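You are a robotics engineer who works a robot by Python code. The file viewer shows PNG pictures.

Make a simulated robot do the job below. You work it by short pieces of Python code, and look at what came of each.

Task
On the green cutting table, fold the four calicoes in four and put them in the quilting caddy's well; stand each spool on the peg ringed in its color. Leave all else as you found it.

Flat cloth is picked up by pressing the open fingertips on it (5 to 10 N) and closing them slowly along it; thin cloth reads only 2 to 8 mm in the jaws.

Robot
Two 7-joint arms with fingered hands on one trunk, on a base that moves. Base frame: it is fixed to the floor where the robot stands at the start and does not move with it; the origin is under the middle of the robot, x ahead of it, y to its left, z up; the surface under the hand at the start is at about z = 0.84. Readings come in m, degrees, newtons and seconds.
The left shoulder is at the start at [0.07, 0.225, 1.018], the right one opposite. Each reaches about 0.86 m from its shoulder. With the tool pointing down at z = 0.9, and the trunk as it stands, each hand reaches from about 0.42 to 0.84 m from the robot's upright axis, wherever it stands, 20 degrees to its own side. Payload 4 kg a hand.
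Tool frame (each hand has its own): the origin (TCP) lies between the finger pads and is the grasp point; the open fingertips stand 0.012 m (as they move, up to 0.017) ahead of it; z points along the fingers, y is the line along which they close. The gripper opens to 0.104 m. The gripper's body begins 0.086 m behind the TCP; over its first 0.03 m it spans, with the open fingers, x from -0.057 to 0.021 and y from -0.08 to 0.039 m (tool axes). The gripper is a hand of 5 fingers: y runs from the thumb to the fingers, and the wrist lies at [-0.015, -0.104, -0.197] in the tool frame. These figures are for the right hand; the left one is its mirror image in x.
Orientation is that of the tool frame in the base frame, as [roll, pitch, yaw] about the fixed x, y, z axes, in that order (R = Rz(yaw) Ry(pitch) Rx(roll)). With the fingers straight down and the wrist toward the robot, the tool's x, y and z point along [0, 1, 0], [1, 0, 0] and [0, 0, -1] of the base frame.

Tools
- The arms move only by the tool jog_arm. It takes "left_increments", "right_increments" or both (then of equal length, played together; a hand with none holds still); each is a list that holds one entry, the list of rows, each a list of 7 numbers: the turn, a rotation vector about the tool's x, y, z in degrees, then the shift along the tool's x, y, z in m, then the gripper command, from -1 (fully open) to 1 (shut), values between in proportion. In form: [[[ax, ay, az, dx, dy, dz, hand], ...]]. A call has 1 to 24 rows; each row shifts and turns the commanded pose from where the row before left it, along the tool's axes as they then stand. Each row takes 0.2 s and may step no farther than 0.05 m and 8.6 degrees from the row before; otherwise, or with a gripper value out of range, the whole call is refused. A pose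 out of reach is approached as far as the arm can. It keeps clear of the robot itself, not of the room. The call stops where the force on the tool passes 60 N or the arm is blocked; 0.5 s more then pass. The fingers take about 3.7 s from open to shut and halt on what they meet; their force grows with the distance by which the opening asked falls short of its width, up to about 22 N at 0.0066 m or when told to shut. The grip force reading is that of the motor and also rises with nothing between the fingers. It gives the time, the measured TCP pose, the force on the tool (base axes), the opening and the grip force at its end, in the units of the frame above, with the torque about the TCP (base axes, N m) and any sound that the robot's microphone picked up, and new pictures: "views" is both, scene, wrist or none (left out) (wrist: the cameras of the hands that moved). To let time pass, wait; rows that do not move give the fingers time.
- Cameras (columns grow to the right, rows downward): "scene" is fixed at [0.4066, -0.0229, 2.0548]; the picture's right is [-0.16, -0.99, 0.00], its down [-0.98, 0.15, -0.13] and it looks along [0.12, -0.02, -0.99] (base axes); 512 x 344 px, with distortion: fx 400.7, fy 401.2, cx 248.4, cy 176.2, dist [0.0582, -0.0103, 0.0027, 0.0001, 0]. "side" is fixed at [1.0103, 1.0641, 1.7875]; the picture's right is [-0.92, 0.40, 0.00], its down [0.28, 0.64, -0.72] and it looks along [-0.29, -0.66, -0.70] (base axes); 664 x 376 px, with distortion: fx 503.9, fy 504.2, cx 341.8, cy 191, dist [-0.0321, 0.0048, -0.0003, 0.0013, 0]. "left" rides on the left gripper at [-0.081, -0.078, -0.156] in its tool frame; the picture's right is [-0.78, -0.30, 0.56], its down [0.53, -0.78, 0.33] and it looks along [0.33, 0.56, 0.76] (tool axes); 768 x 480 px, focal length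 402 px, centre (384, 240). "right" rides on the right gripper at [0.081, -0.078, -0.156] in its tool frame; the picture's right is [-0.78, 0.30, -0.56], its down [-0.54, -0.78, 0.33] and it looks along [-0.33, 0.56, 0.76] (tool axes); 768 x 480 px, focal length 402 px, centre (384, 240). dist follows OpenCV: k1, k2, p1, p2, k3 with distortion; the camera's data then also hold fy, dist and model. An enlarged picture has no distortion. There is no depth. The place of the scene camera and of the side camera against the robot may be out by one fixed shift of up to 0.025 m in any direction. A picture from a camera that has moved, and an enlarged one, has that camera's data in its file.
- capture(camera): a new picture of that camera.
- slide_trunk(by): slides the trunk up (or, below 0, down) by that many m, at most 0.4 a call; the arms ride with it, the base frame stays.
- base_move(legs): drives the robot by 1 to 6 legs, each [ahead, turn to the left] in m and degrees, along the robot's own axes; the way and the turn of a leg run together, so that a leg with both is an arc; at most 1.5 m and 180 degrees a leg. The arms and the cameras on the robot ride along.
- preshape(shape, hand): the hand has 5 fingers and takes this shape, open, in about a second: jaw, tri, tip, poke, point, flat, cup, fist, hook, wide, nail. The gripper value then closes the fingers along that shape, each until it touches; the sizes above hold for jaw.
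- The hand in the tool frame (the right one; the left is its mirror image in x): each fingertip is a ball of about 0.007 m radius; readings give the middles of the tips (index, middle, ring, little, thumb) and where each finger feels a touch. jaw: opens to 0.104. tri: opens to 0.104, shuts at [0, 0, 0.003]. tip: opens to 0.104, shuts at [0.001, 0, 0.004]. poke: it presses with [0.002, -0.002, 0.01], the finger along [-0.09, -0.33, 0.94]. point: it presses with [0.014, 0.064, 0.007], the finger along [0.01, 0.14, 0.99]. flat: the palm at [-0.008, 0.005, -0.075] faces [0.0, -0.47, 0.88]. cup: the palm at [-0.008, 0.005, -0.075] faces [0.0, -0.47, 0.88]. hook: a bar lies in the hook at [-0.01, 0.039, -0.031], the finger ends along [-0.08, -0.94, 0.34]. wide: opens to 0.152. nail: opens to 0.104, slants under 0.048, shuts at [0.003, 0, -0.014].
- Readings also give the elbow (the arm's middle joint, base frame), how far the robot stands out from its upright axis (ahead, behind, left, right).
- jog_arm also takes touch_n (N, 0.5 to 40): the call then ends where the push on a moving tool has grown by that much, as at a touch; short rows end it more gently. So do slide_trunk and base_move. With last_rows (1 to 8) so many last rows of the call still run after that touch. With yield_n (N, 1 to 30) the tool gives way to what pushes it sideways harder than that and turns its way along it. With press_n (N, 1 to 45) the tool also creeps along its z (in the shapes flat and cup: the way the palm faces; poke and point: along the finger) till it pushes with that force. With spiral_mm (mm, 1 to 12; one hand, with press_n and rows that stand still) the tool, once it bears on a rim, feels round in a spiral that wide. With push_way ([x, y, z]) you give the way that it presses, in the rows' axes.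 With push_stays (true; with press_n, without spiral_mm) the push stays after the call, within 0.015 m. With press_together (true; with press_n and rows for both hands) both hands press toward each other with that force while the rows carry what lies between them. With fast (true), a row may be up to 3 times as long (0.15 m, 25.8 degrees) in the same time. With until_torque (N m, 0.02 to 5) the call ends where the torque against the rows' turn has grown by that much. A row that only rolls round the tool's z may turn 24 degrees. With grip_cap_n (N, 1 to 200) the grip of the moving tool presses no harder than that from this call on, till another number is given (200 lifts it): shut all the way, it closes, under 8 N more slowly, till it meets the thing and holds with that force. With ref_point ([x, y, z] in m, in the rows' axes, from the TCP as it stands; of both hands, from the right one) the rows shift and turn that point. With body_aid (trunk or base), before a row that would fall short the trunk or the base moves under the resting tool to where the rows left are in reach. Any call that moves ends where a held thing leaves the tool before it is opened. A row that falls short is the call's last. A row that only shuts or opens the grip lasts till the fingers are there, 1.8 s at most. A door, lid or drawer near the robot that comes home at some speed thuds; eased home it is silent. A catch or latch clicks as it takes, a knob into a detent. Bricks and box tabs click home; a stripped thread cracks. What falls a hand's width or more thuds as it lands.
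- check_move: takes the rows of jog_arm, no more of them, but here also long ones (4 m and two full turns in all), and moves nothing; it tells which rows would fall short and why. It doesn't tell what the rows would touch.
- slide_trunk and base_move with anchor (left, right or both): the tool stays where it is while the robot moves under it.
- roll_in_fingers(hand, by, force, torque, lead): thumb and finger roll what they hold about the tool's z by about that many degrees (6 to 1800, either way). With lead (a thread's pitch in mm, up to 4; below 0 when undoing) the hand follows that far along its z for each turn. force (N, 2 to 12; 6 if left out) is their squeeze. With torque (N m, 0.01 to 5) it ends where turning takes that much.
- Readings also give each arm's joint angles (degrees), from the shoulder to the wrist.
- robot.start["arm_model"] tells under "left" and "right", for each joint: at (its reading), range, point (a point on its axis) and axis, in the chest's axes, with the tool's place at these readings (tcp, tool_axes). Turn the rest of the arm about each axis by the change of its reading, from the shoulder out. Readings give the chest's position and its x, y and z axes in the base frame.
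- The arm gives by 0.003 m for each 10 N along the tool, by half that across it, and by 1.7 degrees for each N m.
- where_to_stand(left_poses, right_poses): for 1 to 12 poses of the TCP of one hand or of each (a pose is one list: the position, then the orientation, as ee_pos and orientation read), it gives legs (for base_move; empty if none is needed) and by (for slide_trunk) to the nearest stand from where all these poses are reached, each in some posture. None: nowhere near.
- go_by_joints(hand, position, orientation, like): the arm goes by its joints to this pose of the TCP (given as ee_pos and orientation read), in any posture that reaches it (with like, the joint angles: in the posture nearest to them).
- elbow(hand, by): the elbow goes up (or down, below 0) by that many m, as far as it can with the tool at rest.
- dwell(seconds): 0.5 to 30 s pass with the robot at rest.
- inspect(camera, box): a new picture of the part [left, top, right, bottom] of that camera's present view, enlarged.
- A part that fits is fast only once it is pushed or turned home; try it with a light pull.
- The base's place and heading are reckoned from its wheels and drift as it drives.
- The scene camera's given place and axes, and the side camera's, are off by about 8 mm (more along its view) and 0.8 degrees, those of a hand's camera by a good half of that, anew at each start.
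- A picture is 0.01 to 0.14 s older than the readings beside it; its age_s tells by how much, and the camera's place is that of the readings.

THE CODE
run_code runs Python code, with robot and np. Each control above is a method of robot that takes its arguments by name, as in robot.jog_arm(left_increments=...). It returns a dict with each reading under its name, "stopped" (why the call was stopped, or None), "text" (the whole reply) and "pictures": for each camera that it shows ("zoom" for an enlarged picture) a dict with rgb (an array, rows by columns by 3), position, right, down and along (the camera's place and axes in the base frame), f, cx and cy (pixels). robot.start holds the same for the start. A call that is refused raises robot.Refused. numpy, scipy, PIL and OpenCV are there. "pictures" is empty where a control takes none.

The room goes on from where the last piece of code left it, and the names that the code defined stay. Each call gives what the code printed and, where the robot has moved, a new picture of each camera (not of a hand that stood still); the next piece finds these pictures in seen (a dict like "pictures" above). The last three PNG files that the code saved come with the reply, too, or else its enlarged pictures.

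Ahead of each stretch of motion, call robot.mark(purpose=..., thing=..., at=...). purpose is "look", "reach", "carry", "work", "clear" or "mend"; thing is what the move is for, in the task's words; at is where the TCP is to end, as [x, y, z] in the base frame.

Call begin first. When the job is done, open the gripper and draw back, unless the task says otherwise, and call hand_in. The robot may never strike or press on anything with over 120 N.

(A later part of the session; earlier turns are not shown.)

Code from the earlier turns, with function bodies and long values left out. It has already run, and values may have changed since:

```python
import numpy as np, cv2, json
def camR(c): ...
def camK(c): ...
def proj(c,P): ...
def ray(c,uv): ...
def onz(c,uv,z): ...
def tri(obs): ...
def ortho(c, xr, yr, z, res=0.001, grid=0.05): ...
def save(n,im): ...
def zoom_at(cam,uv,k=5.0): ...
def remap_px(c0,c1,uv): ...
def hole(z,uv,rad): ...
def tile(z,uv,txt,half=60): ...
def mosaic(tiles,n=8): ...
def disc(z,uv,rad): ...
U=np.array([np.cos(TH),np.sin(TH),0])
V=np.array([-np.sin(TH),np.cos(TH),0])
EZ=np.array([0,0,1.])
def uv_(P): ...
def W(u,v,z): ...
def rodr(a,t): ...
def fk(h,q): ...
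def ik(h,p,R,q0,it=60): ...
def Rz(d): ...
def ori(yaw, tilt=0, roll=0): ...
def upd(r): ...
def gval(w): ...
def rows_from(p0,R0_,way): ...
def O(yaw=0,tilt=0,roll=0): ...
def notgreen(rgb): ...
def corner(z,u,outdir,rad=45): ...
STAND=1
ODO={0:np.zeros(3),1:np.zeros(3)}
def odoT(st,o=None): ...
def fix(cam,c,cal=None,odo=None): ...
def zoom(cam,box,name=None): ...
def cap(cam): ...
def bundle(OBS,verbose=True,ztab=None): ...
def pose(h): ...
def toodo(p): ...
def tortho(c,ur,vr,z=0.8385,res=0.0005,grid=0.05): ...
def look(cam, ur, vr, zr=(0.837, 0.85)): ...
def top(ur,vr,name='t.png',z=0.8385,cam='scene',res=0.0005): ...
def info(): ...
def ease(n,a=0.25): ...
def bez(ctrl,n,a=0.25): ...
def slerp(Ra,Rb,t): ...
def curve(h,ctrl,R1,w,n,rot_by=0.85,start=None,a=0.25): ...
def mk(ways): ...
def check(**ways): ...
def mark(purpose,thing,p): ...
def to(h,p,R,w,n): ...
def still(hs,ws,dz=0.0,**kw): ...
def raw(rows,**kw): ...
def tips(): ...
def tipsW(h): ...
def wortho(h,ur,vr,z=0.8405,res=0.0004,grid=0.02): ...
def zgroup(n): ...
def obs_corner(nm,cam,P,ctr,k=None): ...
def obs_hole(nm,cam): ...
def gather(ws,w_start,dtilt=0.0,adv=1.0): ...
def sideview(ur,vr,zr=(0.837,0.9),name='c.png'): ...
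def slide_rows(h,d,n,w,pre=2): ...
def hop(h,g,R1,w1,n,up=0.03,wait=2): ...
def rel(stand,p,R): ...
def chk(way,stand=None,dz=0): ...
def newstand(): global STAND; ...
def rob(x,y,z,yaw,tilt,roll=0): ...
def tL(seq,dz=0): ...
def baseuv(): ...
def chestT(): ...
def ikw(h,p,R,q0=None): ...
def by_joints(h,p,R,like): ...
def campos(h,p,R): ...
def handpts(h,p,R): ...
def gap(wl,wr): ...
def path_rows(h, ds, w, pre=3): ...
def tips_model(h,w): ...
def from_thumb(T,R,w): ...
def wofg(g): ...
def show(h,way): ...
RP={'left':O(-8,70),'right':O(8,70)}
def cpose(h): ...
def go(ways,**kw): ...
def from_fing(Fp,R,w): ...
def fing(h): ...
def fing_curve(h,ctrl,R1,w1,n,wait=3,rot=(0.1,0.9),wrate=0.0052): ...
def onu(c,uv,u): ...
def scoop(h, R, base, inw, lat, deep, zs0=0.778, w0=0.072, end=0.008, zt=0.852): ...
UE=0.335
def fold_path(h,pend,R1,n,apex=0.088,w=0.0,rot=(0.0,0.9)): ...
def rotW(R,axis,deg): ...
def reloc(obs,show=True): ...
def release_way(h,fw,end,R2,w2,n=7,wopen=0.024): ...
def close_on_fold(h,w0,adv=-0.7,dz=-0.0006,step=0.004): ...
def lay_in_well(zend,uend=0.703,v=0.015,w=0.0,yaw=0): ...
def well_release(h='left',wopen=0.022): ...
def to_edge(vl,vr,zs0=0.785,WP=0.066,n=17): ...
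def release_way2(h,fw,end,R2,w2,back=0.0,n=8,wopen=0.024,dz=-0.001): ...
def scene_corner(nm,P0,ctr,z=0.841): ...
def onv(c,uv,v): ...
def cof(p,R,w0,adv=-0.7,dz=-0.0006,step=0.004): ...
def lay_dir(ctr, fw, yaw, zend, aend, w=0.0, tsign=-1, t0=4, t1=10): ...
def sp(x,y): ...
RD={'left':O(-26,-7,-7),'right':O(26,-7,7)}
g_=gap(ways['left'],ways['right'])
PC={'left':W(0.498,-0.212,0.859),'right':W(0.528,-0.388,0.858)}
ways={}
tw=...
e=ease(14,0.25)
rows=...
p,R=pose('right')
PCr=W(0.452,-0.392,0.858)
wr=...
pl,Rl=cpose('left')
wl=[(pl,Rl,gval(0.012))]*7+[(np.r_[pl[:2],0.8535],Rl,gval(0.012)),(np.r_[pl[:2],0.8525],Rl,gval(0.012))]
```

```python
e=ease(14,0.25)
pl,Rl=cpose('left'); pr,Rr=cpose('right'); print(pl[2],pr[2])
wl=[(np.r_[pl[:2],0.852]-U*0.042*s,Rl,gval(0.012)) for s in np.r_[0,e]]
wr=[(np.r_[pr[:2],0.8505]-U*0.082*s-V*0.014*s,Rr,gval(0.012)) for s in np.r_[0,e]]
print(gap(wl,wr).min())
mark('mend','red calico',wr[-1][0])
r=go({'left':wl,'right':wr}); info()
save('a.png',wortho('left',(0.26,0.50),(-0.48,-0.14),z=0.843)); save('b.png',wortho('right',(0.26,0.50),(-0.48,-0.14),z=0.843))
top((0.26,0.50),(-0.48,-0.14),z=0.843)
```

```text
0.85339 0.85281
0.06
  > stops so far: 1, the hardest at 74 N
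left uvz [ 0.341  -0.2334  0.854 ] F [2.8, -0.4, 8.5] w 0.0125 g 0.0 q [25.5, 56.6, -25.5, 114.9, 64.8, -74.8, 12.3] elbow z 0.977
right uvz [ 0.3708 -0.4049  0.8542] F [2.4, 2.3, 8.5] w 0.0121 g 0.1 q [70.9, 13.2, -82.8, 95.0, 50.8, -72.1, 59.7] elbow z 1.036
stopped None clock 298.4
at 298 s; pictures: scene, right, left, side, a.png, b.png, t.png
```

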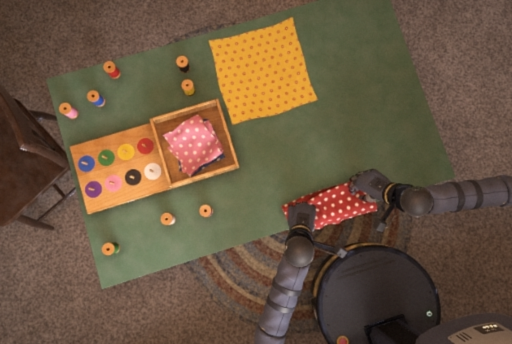

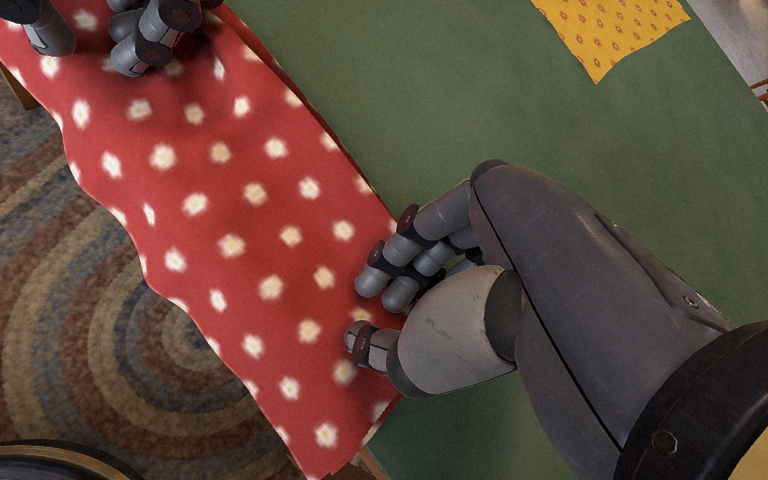

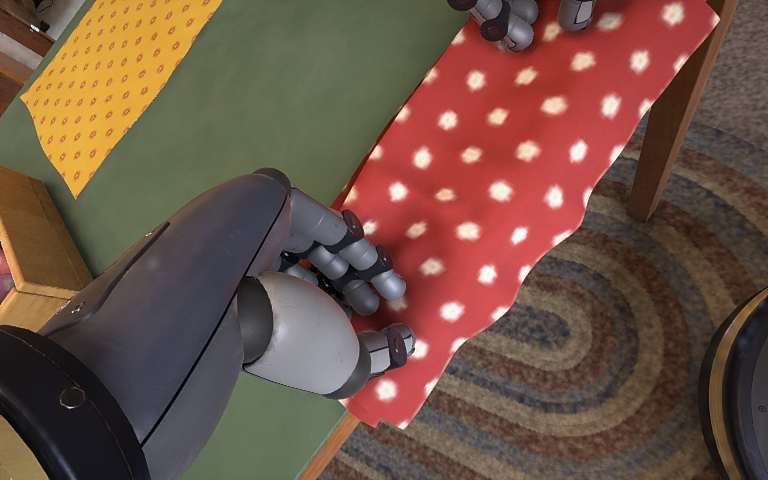

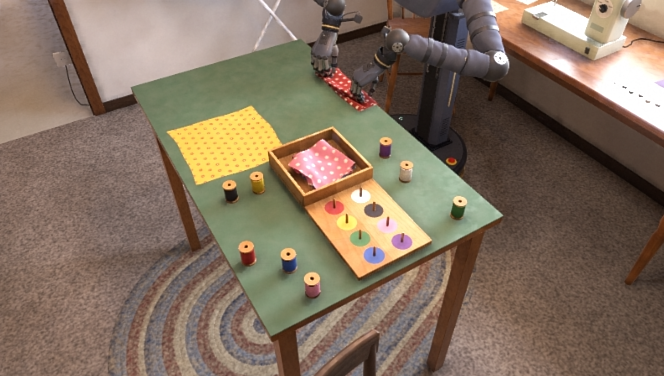

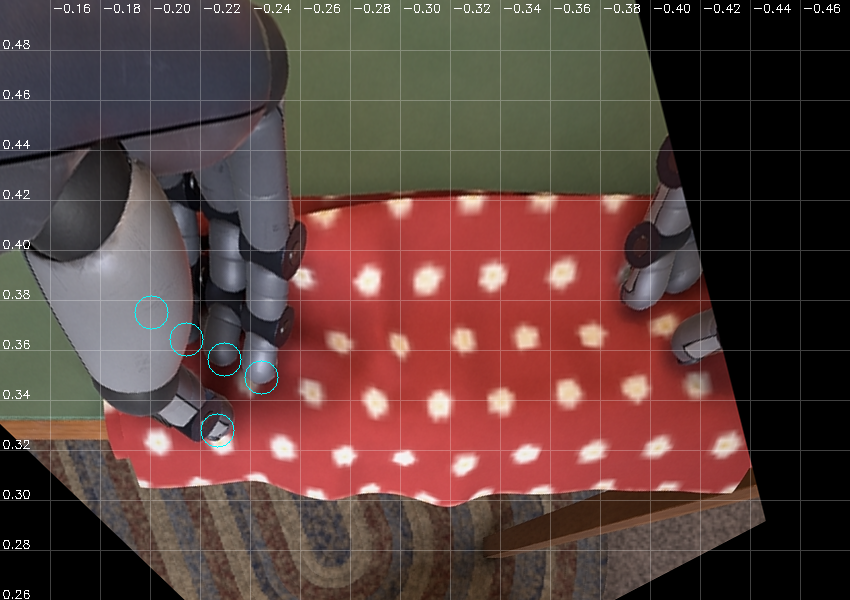

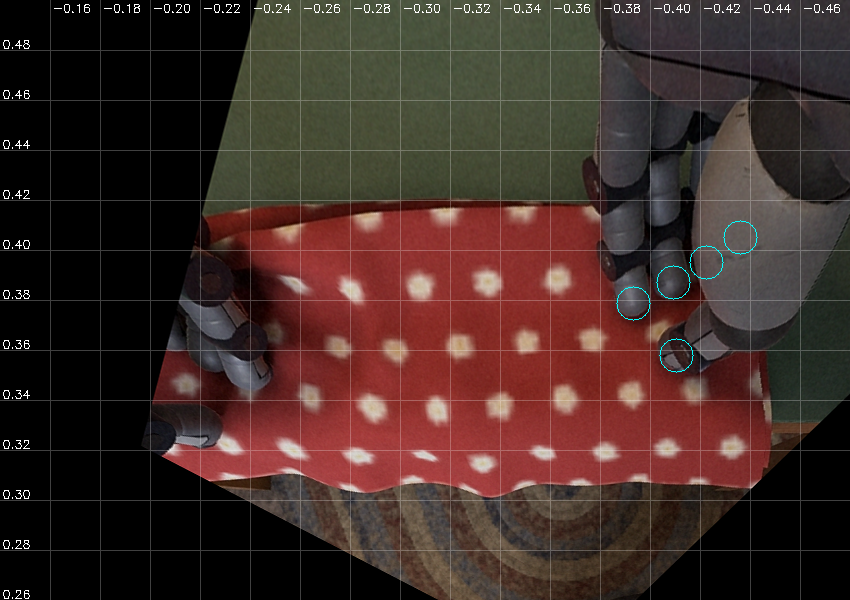

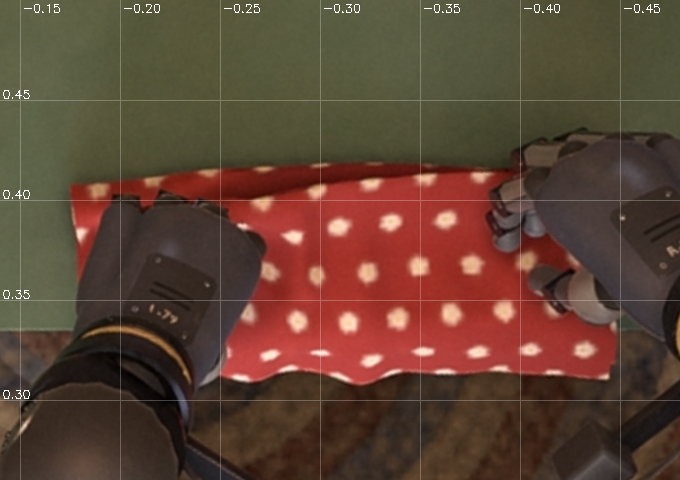

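```python
def edge_u(h,vr=(-0.17,-0.15)):
    c=fix(h,cap(h)); im=tortho(c,(0.31,0.36),vr,0.8398,0.0002,1.0).astype(float); g=(im[:,:,1]-im[:,:,0])[:,10:-10].mean(1); i=np.argmin(np.diff(cv2.GaussianBlur(g[:,None],(1,7),0)[:,0])[20:-20])+20
    return 0.36-(i+0.5)*0.0002
print(edge_u('left',(-0.178,-0.16)),edge_u('right',(-0.466,-0.452)))
ways=to_edge(-0.218,-0.423,0.785,0.066)
print(gap(ways['left'],ways['right']).min()); print(check(**ways))
for p,R,gv in ways['left'][::2]:
    th=p+R@np.array([0,-0.0405,0.003]); fi=p+R@np.array([0,0.0405,0.004])
    print(np.r_[uv_(th),th[2]].round(3),np.r_[uv_(fi),fi[2]].round(3),round(gv,2))
```

```text
0.3333 0.3317
0.034
left_increments 17 max step 0.0087 5.3
right_increments 17 max step 0.0093 5.34
every row is in reach
True
[ 0.304 -0.216  0.857] [ 0.377 -0.251  0.847] 0.76
[ 0.303 -0.217  0.859] [ 0.376 -0.25   0.855] 0.76
[ 0.295 -0.215  0.858] [ 0.369 -0.246  0.869] -0.27
[ 0.286 -0.214  0.854] [ 0.358 -0.24   0.879] -0.27
[ 0.277 -0.212  0.846] [ 0.345 -0.234  0.884] -0.27
[ 0.27  -0.211  0.832] [ 0.331 -0.228  0.883] -0.27
[ 0.268 -0.211  0.813] [ 0.32  -0.223  0.873] -0.27
[ 0.276 -0.214  0.795] [ 0.317 -0.222  0.865] -0.27
[ 0.288 -0.218  0.785] [ 0.316 -0.222  0.861] -0.27
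at 298 s; pictures: scene, side
```

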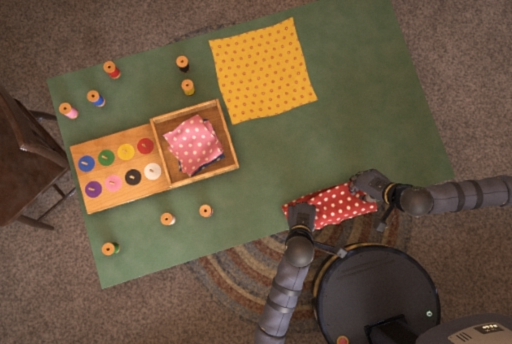

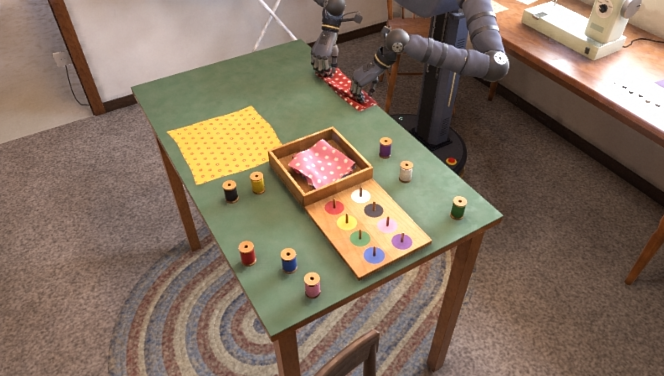

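```python
ODO[STAND][:2]+=(U*0.0025)[:2]
ways=to_edge(-0.218,-0.423,0.785,0.066)
for h in ways:
    w0=0.012
    print(h,[ (lambda th:(round(uv_(th)[0],3),round(th[2],3)))(p+R@np.array([0,-(min(0.066,w0+0.0052*max(0,i+1-3))/2+0.0075),0.003])) for i,(p,R,gv) in enumerate(ways[h])])
mark('reach','red calico',ways['left'][-1][0])
if check(**ways):
    r=go(ways); info()
    save('a.png',zoom('left',[260,180,620,420])['rgb']); save('b.png',zoom('right',[148,180,508,420])['rgb'])
    top((0.26,0.50),(-0.48,-0.14),z=0.843)
```

```text
left [(np.float64(0.331), np.float64(0.854)), (np.float64(0.331), np.float64(0.857)), (np.float64(0.33), np.float64(0.858)), (np.float64(0.324), np.float64(0.86)), (np.float64(0.317), np.float64(0.861)), (np.float64(0.309), np.float64(0.861)), (np.float64(0.302), np.float64(0.86)), (np.float64(0.295), np.float64(0.856)), (np.float64(0.288), np.float64(0.851)), (np.float64(0.281), np.float64(0.845)), (np.float64(0.275), np.float64(0.836)), (np.float64(0.271), np.float64(0.826)), (np.float64(0.269), np.float64(0.814)), (np.float64(0.271), np.float64(0.803)), (np.float64(0.276), np.float64(0.795)), (np.float64(0.282), np.float64(0.789)), (np.float64(0.288), np.float64(0.785))]
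right [(np.float64(0.361), np.float64(0.855)), (np.float64(0.36), np.float64(0.858)), (np.float64(0.358), np.float64(0.861)), (np.float64(0.35), np.float64(0.864)), (np.float64(0.34), np.float64(0.865)), (np.float64(0.33), np.float64(0.864)), (np.float64(0.32), np.float64(0.862)), (np.float64(0.31), np.float64(0.858)), (np.float64(0.301), np.float64(0.852)), (np.float64(0.292), np.float64(0.845)), (np.float64(0.285), np.float64(0.837)), (np.float64(0.278), np.float64(0.827)), (np.float64(0.274), np.float64(0.816)), (np.float64(0.273), np.float64(0.805)), (np.float64(0.276), np.float64(0.797)), (np.float64(0.282), np.float64(0.79)), (np.float64(0.288), np.float64(0.785))]
left_increments 17 max step 0.0088 5.3
right_increments 17 max step 0.0094 5.34
every row is in reach
  > stops so far: 1, the hardest at 74 N
left uvz [ 0.2964 -0.2193  0.8225] F [0.0, 0.1, 2.6] w 0.0669 g 0.0 q [-34.4, 19.0, 4.5, 112.4, 8.4, 27.9, 10.5] elbow z 0.872
right uvz [ 0.2978 -0.4214  0.823 ] F [2.1, 0.5, 3.0] w 0.0662 g 0.0 q [36.6, 10.2, -106.9, 96.7, -71.9, -97.3, 101.0] elbow z 0.873
stopped None clock 302.9
at 303 s; pictures: scene, right, left, side, a.png, b.png, t.png
```

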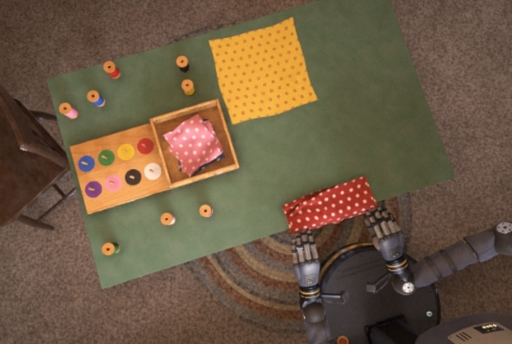

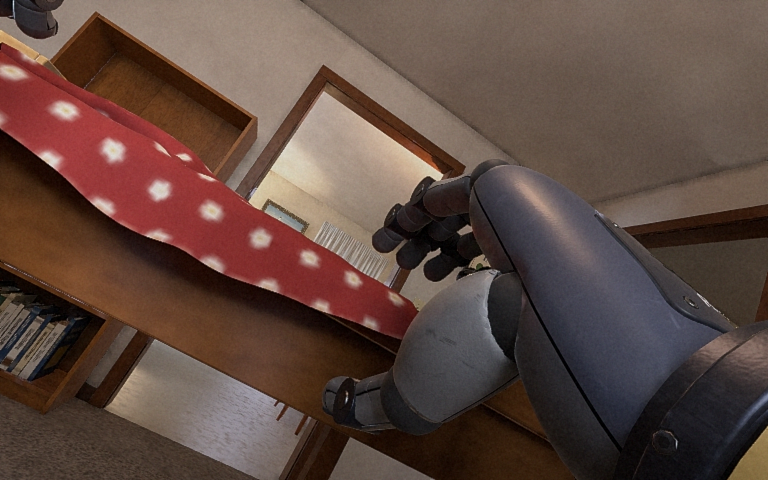

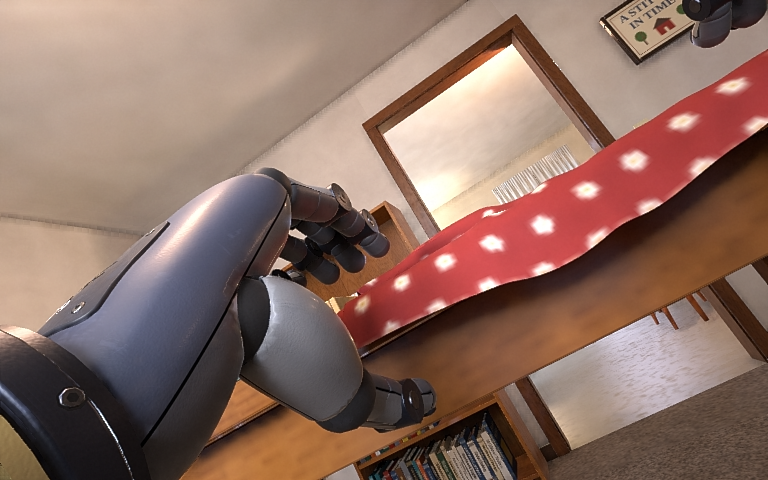

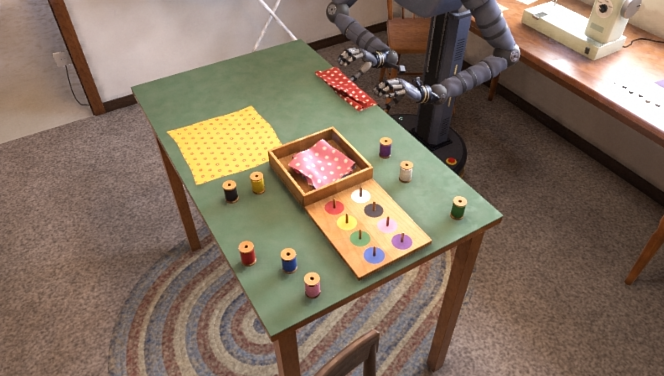

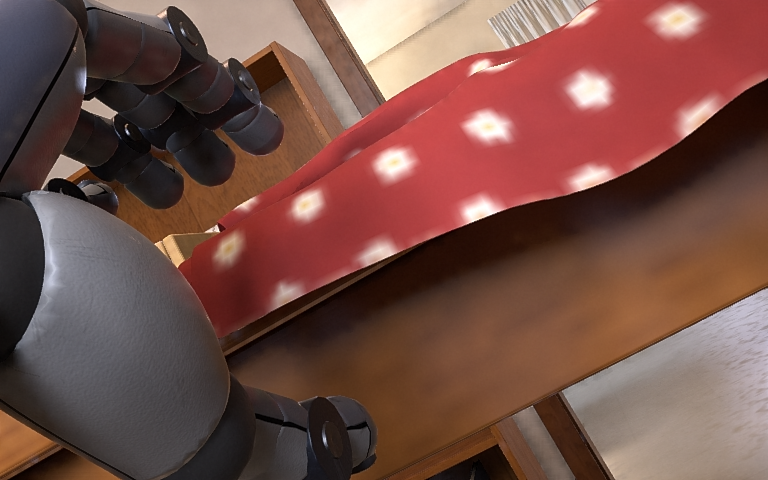

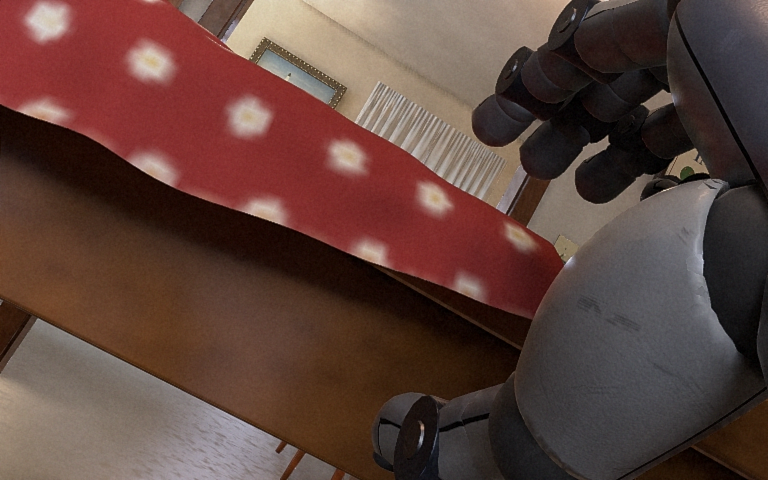

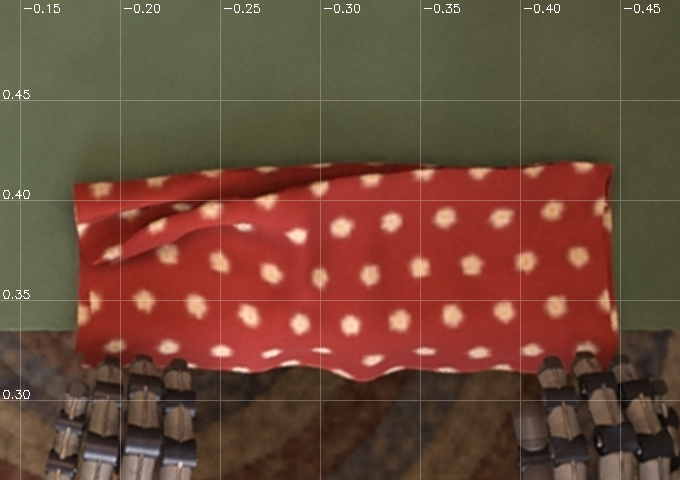

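```python
ways={'left':scoop('left',RP['left'],W(UE+0.002,-0.218,0),U,0,0.003,zs0=0.785,w0=0.066,end=0.011),'right':scoop('right',RP['right'],W(UE+0.002,-0.423,0),U,0,0.003,zs0=0.785,w0=0.066,end=0.006)}
for h in ways: ways[h]=ways[h]+[ways[h][-1]]
if check(**ways):
    r=go(ways,grip_cap_n=15); info()
    save('a.png',zoom('left',[260,200,560,400])['rgb']); save('b.png',zoom('right',[208,200,508,400])['rgb'])
    top((0.26,0.50),(-0.48,-0.14),z=0.848)
```

```text
left_increments 19 max step 0.015 0.72
right_increments 19 max step 0.015 0.5
every row is in reach
  > stops so far: 1, the hardest at 74 N
left uvz [ 0.3346 -0.2179  0.8604] F [0.2, 1.4, 1.1] w 0.0 g 12.8 q [-28.4, 20.4, 4.9, 115.6, 9.5, 19.3, 11.4] elbow z 0.859
right uvz [ 0.3299 -0.4235  0.8597] F [3.9, -0.1, 1.2] w 0.0 g 7.9 q [38.1, 12.4, -100.2, 100.7, -70.7, -91.5, 97.1] elbow z 0.881
stopped None clock 307.2
at 308 s; pictures: scene, right, left, side, a.png, b.png, t.png
```

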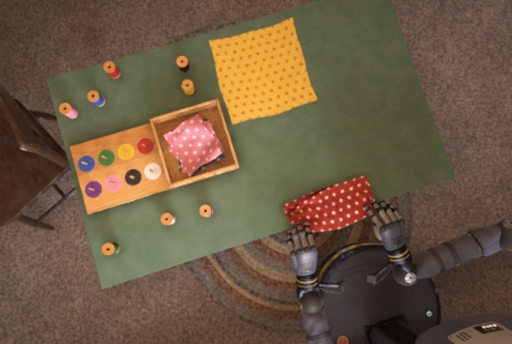

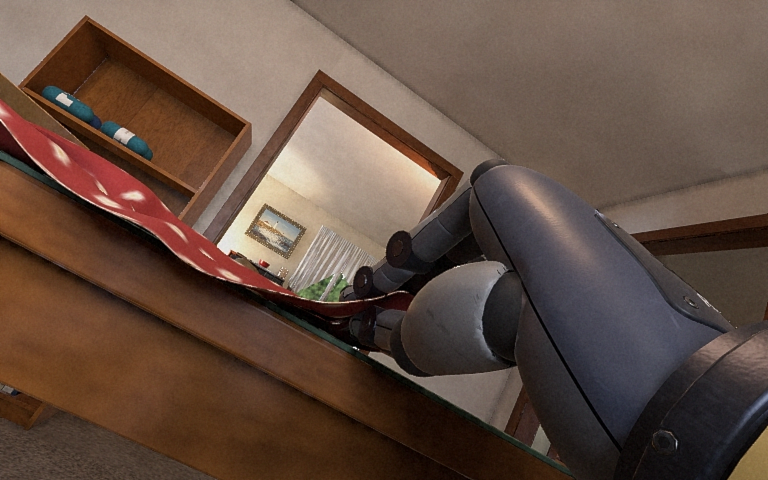

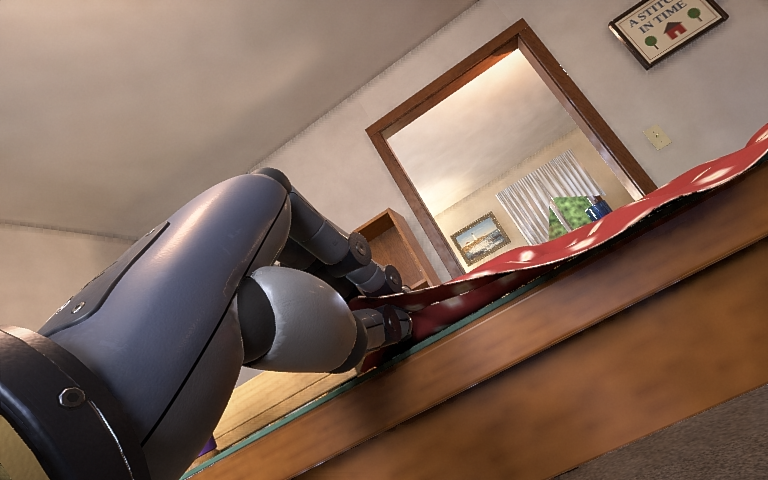

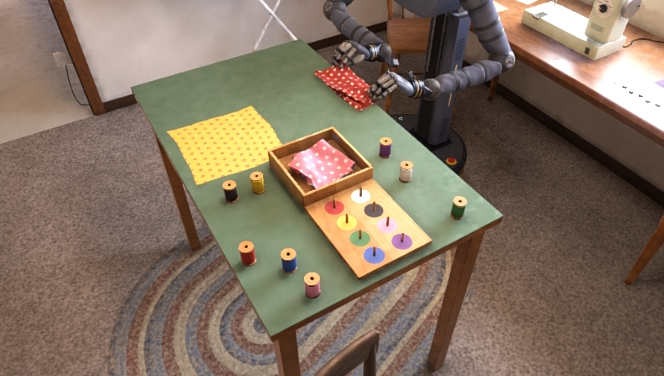

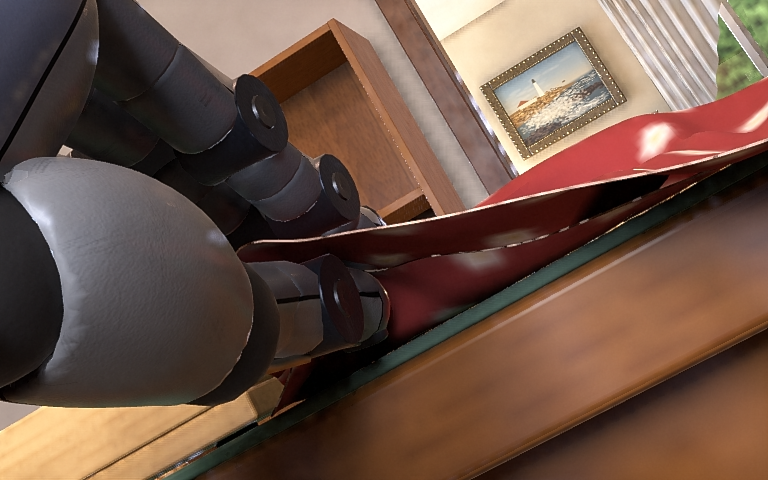

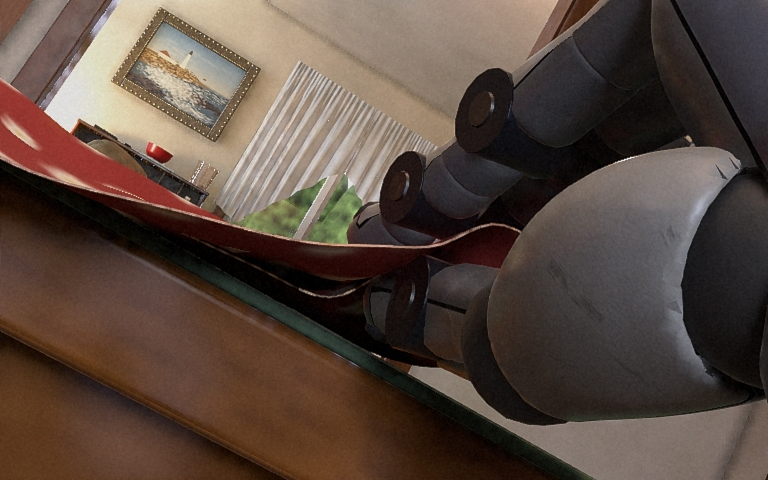

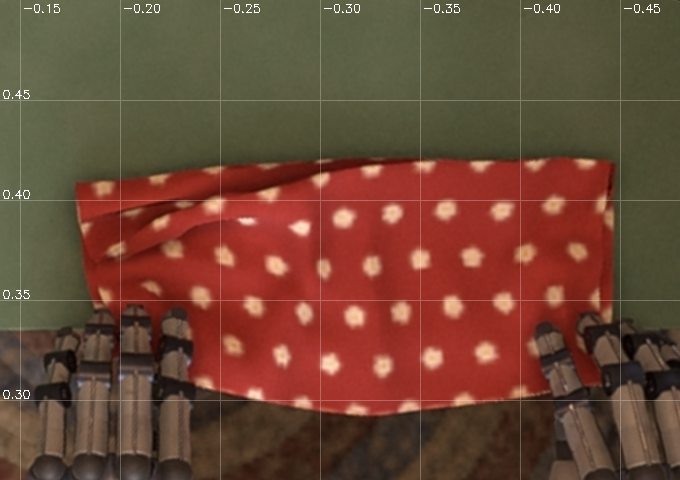

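```python
ways={}
for h in('left','right'):
    p,R=cpose(h); ways[h]=[(p+EZ*z+U*a,rotW(R,V,t),gval(0)) for z,a,t in((0.003,0,0),(0.009,0.001,1),(0.017,0.002,2),(0.025,0.004,3))]
mark('mend','red calico',W(0.36,-0.25,1.10))
r=go(ways); info(); print(np.degrees(np.arcsin(ways['left'][-1][1][:,2]@U)))
save('a.png',zoom('left',[260,200,620,460])['rgb']); save('b.png',zoom('right',[148,200,508,460])['rgb'])
```

```text
> stops so far: 1, the hardest at 74 N
left uvz [ 0.3388 -0.2185  0.8856] F [-0.1, 0.2, -1.1] w 0.0 g 14.9 q [-28.2, 21.7, 6.5, 121.7, 10.7, 10.0, 12.3] elbow z 0.861
right uvz [ 0.3342 -0.4233  0.8849] F [2.9, -0.5, 1.4] w 0.0 g 14.7 q [39.3, 13.1, -97.1, 106.5, -66.0, -90.3, 91.7] elbow z 0.886
stopped None clock 309.1
65.62825869293142
at 309 s; pictures: scene, right, left, side, a.png, b.png
```

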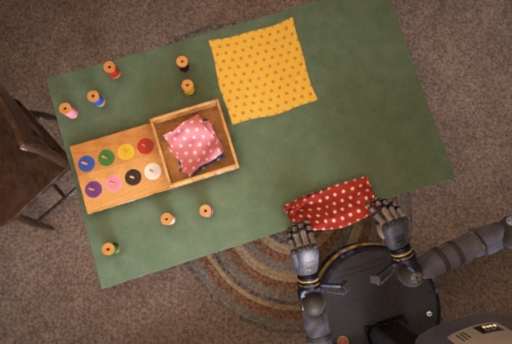

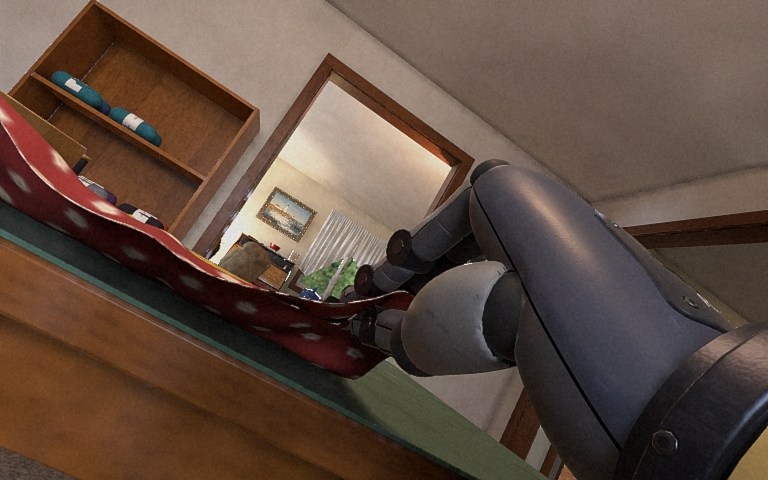

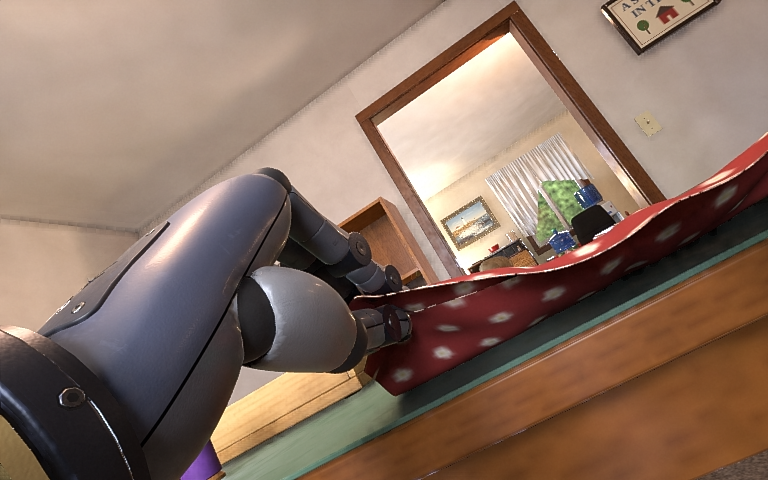

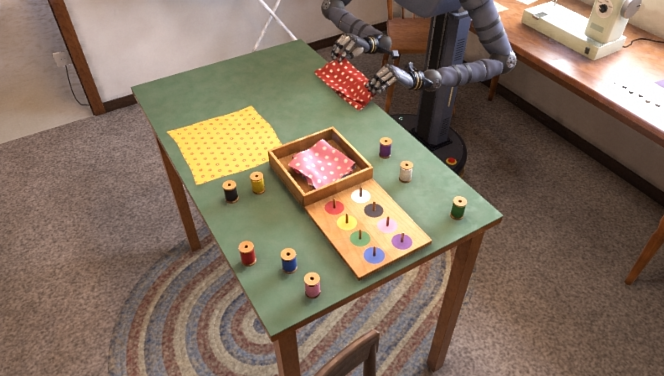

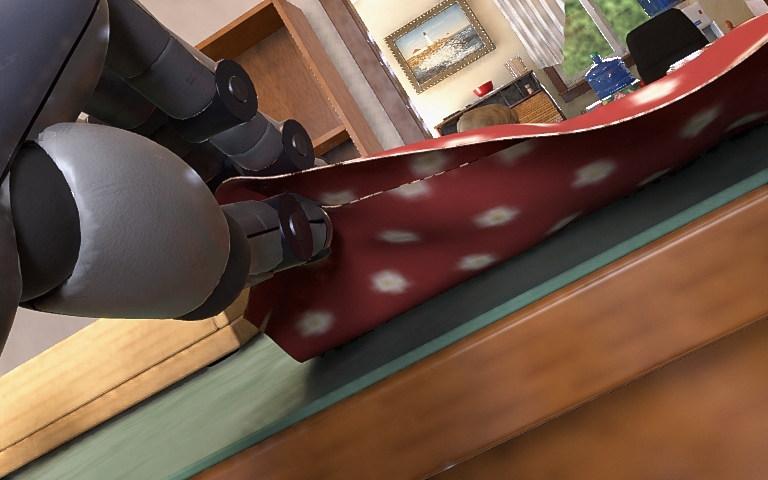

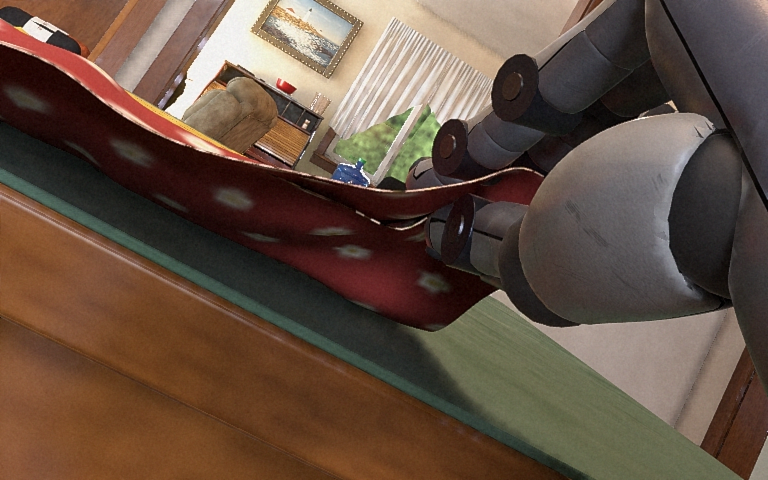

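```python
RH={'left':O(-8,32),'right':O(8,32)}
PH={'left':W(0.575,-0.487,1.005),'right':W(0.575,-0.702,1.005)}
ways={}
for h in RH:
    p,R=pose(h); v0=uv_(p)[1]; dv=0.004 if h=='left' else -0.004
    ways[h]=curve(h,[W(0.355,v0+dv,1.02),W(0.40,v0+dv-0.05,1.035),PH[h]+V*0.08-U*0.05+EZ*0.01,PH[h]],RH[h],0.0,24,rot_by=0.9,a=0.2)
print([np.r_[uv_(p),p[2]].round(3).tolist() for p,_,_ in ways['left'][::3]])
print(gap(ways['left'],ways['right']).min(), np.round([np.linalg.norm(a[0]-b[0]) for a,b in zip(ways['left'],ways['right'])],3)[::3])
if check(**ways):
    mark('carry','red calico',PH['left'])
    r=go(ways); info()
    sideview((0.45,0.66),(-0.76,-0.43),(0.84,1.03))
```

```text
[[0.34, -0.218, 0.891], [0.347, -0.22, 0.933], [0.373, -0.241, 0.986], [0.413, -0.283, 1.012], [0.455, -0.331, 1.018], [0.496, -0.38, 1.017], [0.535, -0.43, 1.012], [0.567, -0.474, 1.007]]
0.037 [0.205 0.208 0.21  0.211 0.212 0.213 0.214 0.215]
left_increments 24 max step 0.0213 1.62
right_increments 24 max step 0.0216 1.62
every row is in reach
  > stops so far: 1, the hardest at 74 N
left uvz [ 0.5733 -0.4873  1.0048] F [-0.3, -1.4, -1.1] w 0.0 g 15.3 q [55.2, 9.9, -46.3, 90.2, 2.5, -68.1, 43.0] elbow z 0.965
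right uvz [ 0.5733 -0.7029  1.0032] F [1.5, 2.7, 0.8] w 0.0 g 15.3 q [63.8, 46.7, -59.7, 99.0, 25.9, -50.4, 51.5] elbow z 1.044
stopped None clock 314.5
at 315 s; pictures: scene, right, left, side, c.png
```

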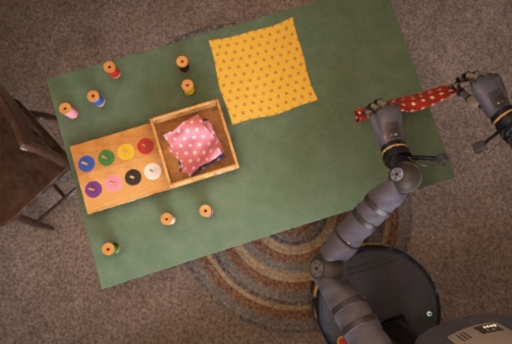

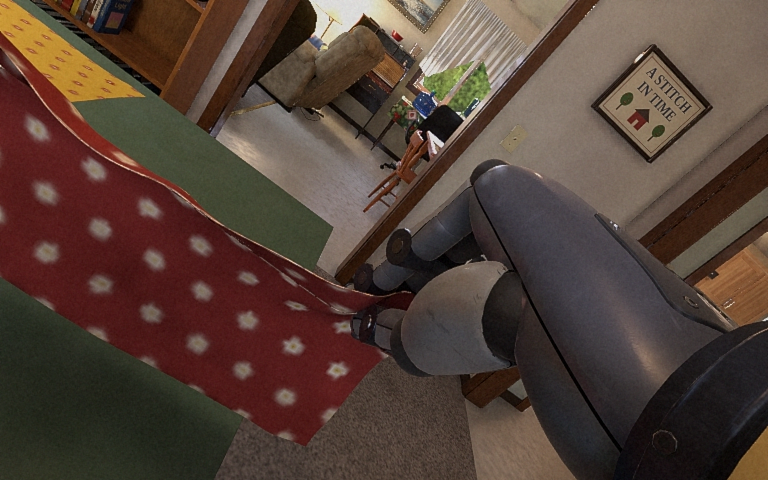

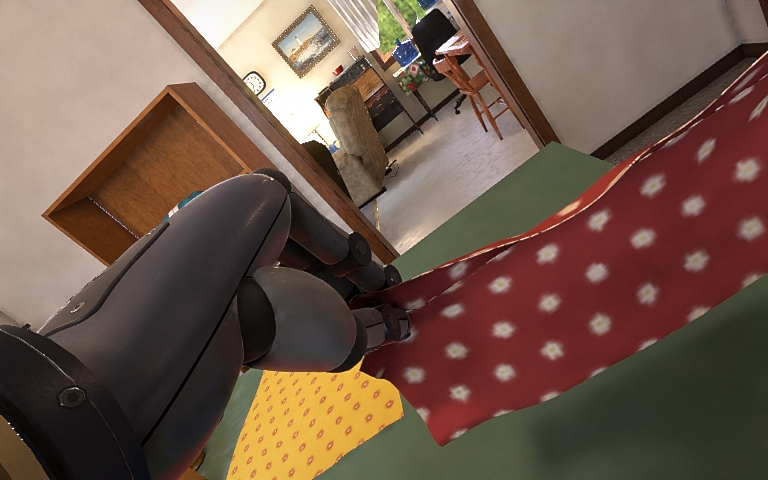

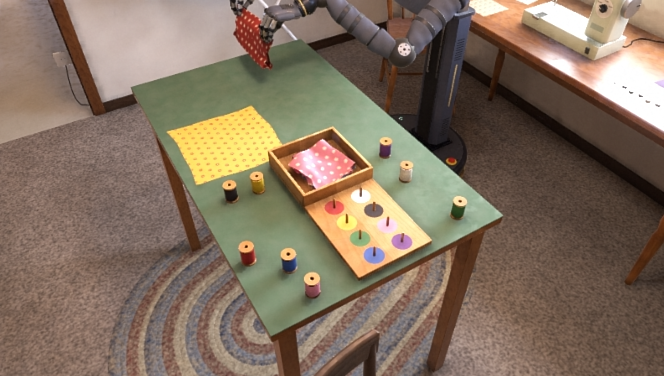

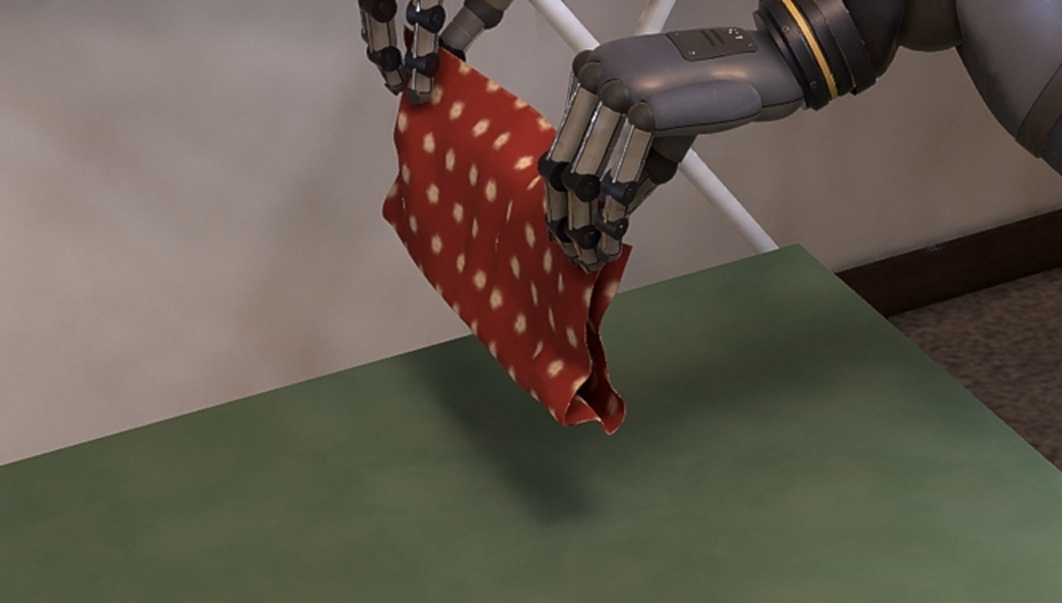

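```python
ways={}
for h in('left','right'):
    p,R=cpose(h); ways[h]=[(p+EZ*z,R,gval(0)) for z in(0.045,0.095,-0.025,0.095,-0.025,0.06,0.0,0.0)]
mark('mend','red calico',PH['left'])
r=go(ways,fast=True); info()
sideview((0.45,0.66),(-0.76,-0.43),(0.84,1.03))
```

```text
> stops so far: 1, the hardest at 74 N
left uvz [ 0.5737 -0.4877  1.0048] F [0.0, -1.7, 1.5] w 0.0 g 15.4 q [55.3, 9.9, -46.4, 89.9, 2.8, -68.0, 43.0] elbow z 0.966
right uvz [ 0.5724 -0.7028  1.0031] F [1.9, 2.4, 0.0] w 0.0 g 14.8 q [64.8, 47.1, -61.2, 99.0, 26.0, -50.2, 52.5] elbow z 1.048
stopped None clock 317.2
at 318 s; pictures: scene, side, c.png
```

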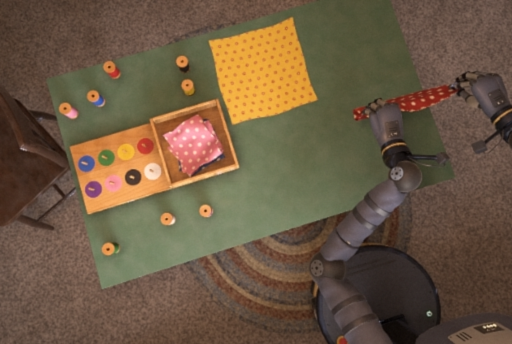

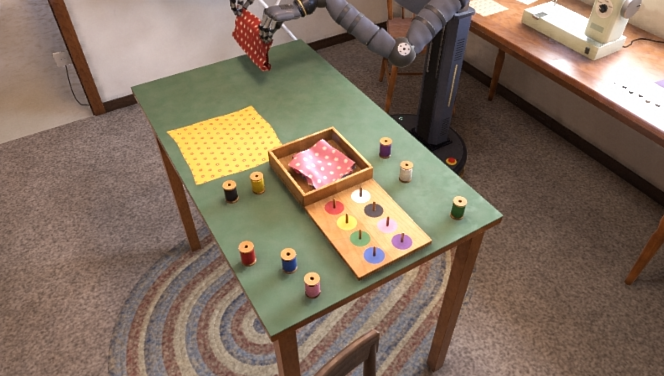

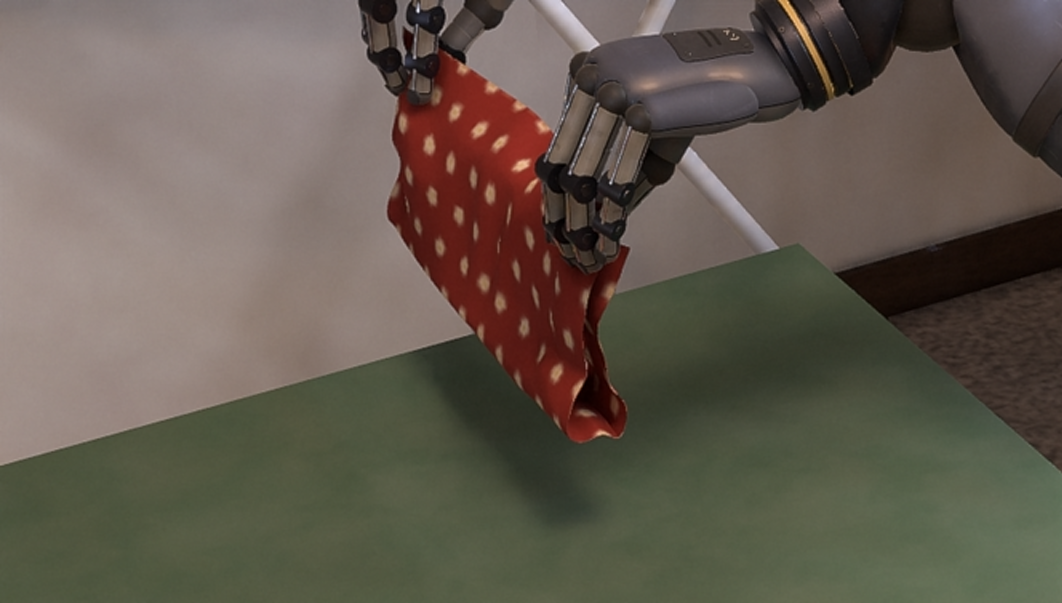

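```python
c=look('side',(0.45,0.66),(-0.76,-0.43),(0.84,1.03)); cl=fix('left',cap('left')); cr=fix('right',cap('right'))
save('a.png',cl['rgb']); save('b.png',cr['rgb'])
for px in[(575,440),(620,436),(626,248)]: print(onv(c,sp(*px),-0.457))
print(onv(c,sp(390,215),-0.73))
z=look('side',(0.53,0.62),(-0.50,-0.44),(0.88,1.0)); save('c.png',cv2.resize(z['rgb'],None,fx=1.5,fy=1.5,interpolation=cv2.INTER_CUBIC))
```

```text
[ 0.5985 -0.457   0.9043]
[ 0.5724 -0.457   0.8988]
[ 0.5583 -0.457   1.0049]
[ 0.5889 -0.73    0.9122]
at 318 s; pictures: a.png, b.png, c.png
```

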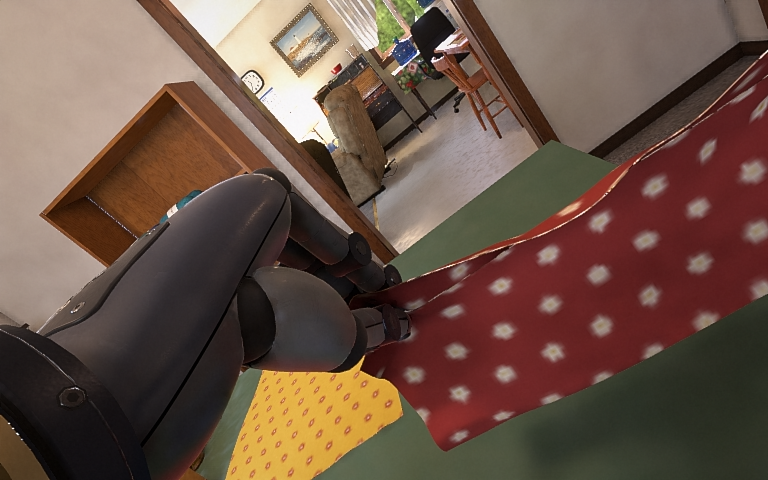

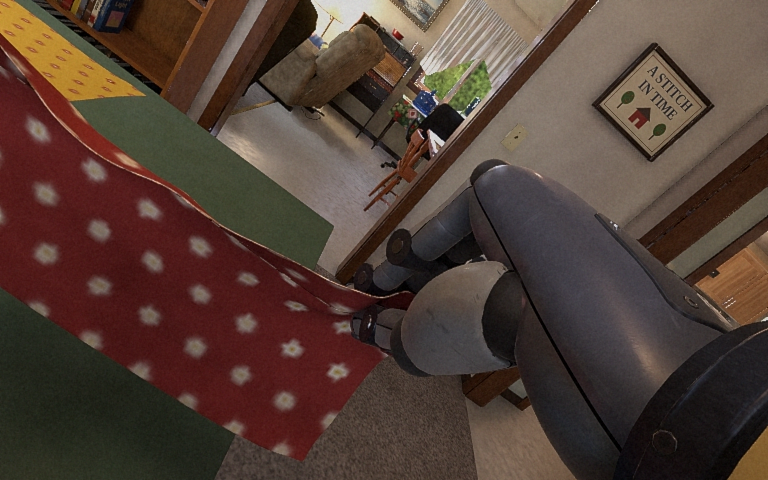

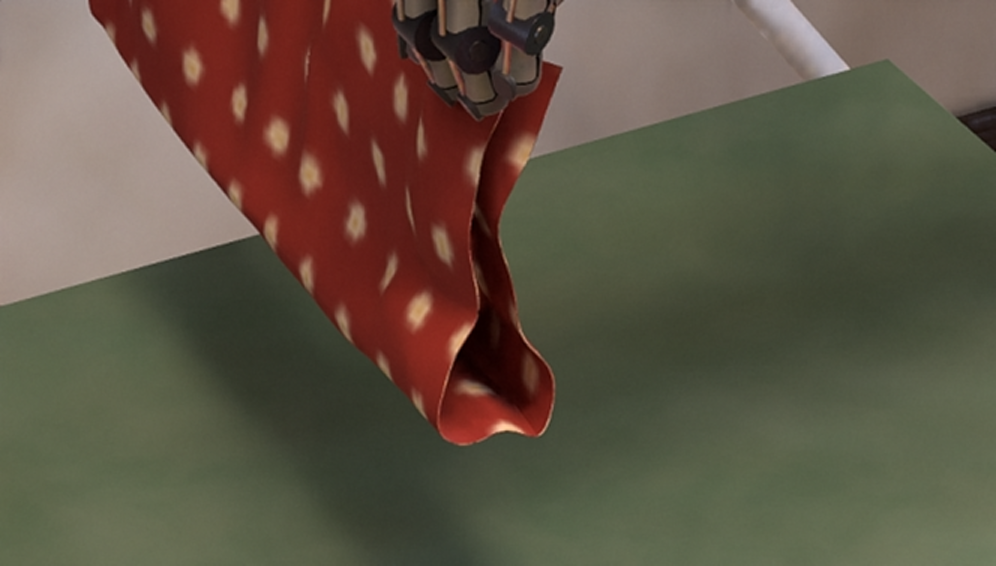

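```python
prof=[(0.575,0.998),(0.574,0.982),(0.571,0.965),(0.565,0.949),(0.555,0.935),(0.542,0.923),(0.528,0.911),(0.513,0.900),(0.498,0.890),(0.484,0.881),(0.472,0.874),(0.462,0.868),(0.456,0.865),(0.453,0.864)]
vv={'left':-0.487,'right':-0.702}
ways={h:[(W(u,vv[h],z),O(-8 if h=='left' else 8,32-4*(i+1)/len(prof)),gval(0)) for i,(u,z) in enumerate(prof)] for h in vv}
print(gap(ways['left'],ways['right']).min())
if check(**ways):
    mark('work','red calico',ways['left'][-1][0])
    r=go(ways); info()
    top((0.36,0.62),(-0.78,-0.40),z=0.843)
    sideview((0.40,0.60),(-0.74,-0.43),(0.835,0.90))
```

```text
0.038
left_increments 14 max step 0.0186 0.53
right_increments 14 max step 0.0186 0.63
every row is in reach
  > stops so far: 1, the hardest at 74 N
left uvz [ 0.4532 -0.4873  0.8642] F [2.3, -0.9, 0.5] w 0.0 g 14.8 q [32.9, 16.1, -52.7, 108.1, -11.7, -70.7, 52.1] elbow z 0.877
right uvz [ 0.4534 -0.7024  0.8645] F [1.7, 2.9, 2.0] w 0.0 g 15.0 q [41.5, 56.1, -61.7, 117.2, 4.1, -51.7, 69.3] elbow z 0.998
stopped None clock 321.6
at 322 s; pictures: scene, right, left, side, t.png, c.png
```

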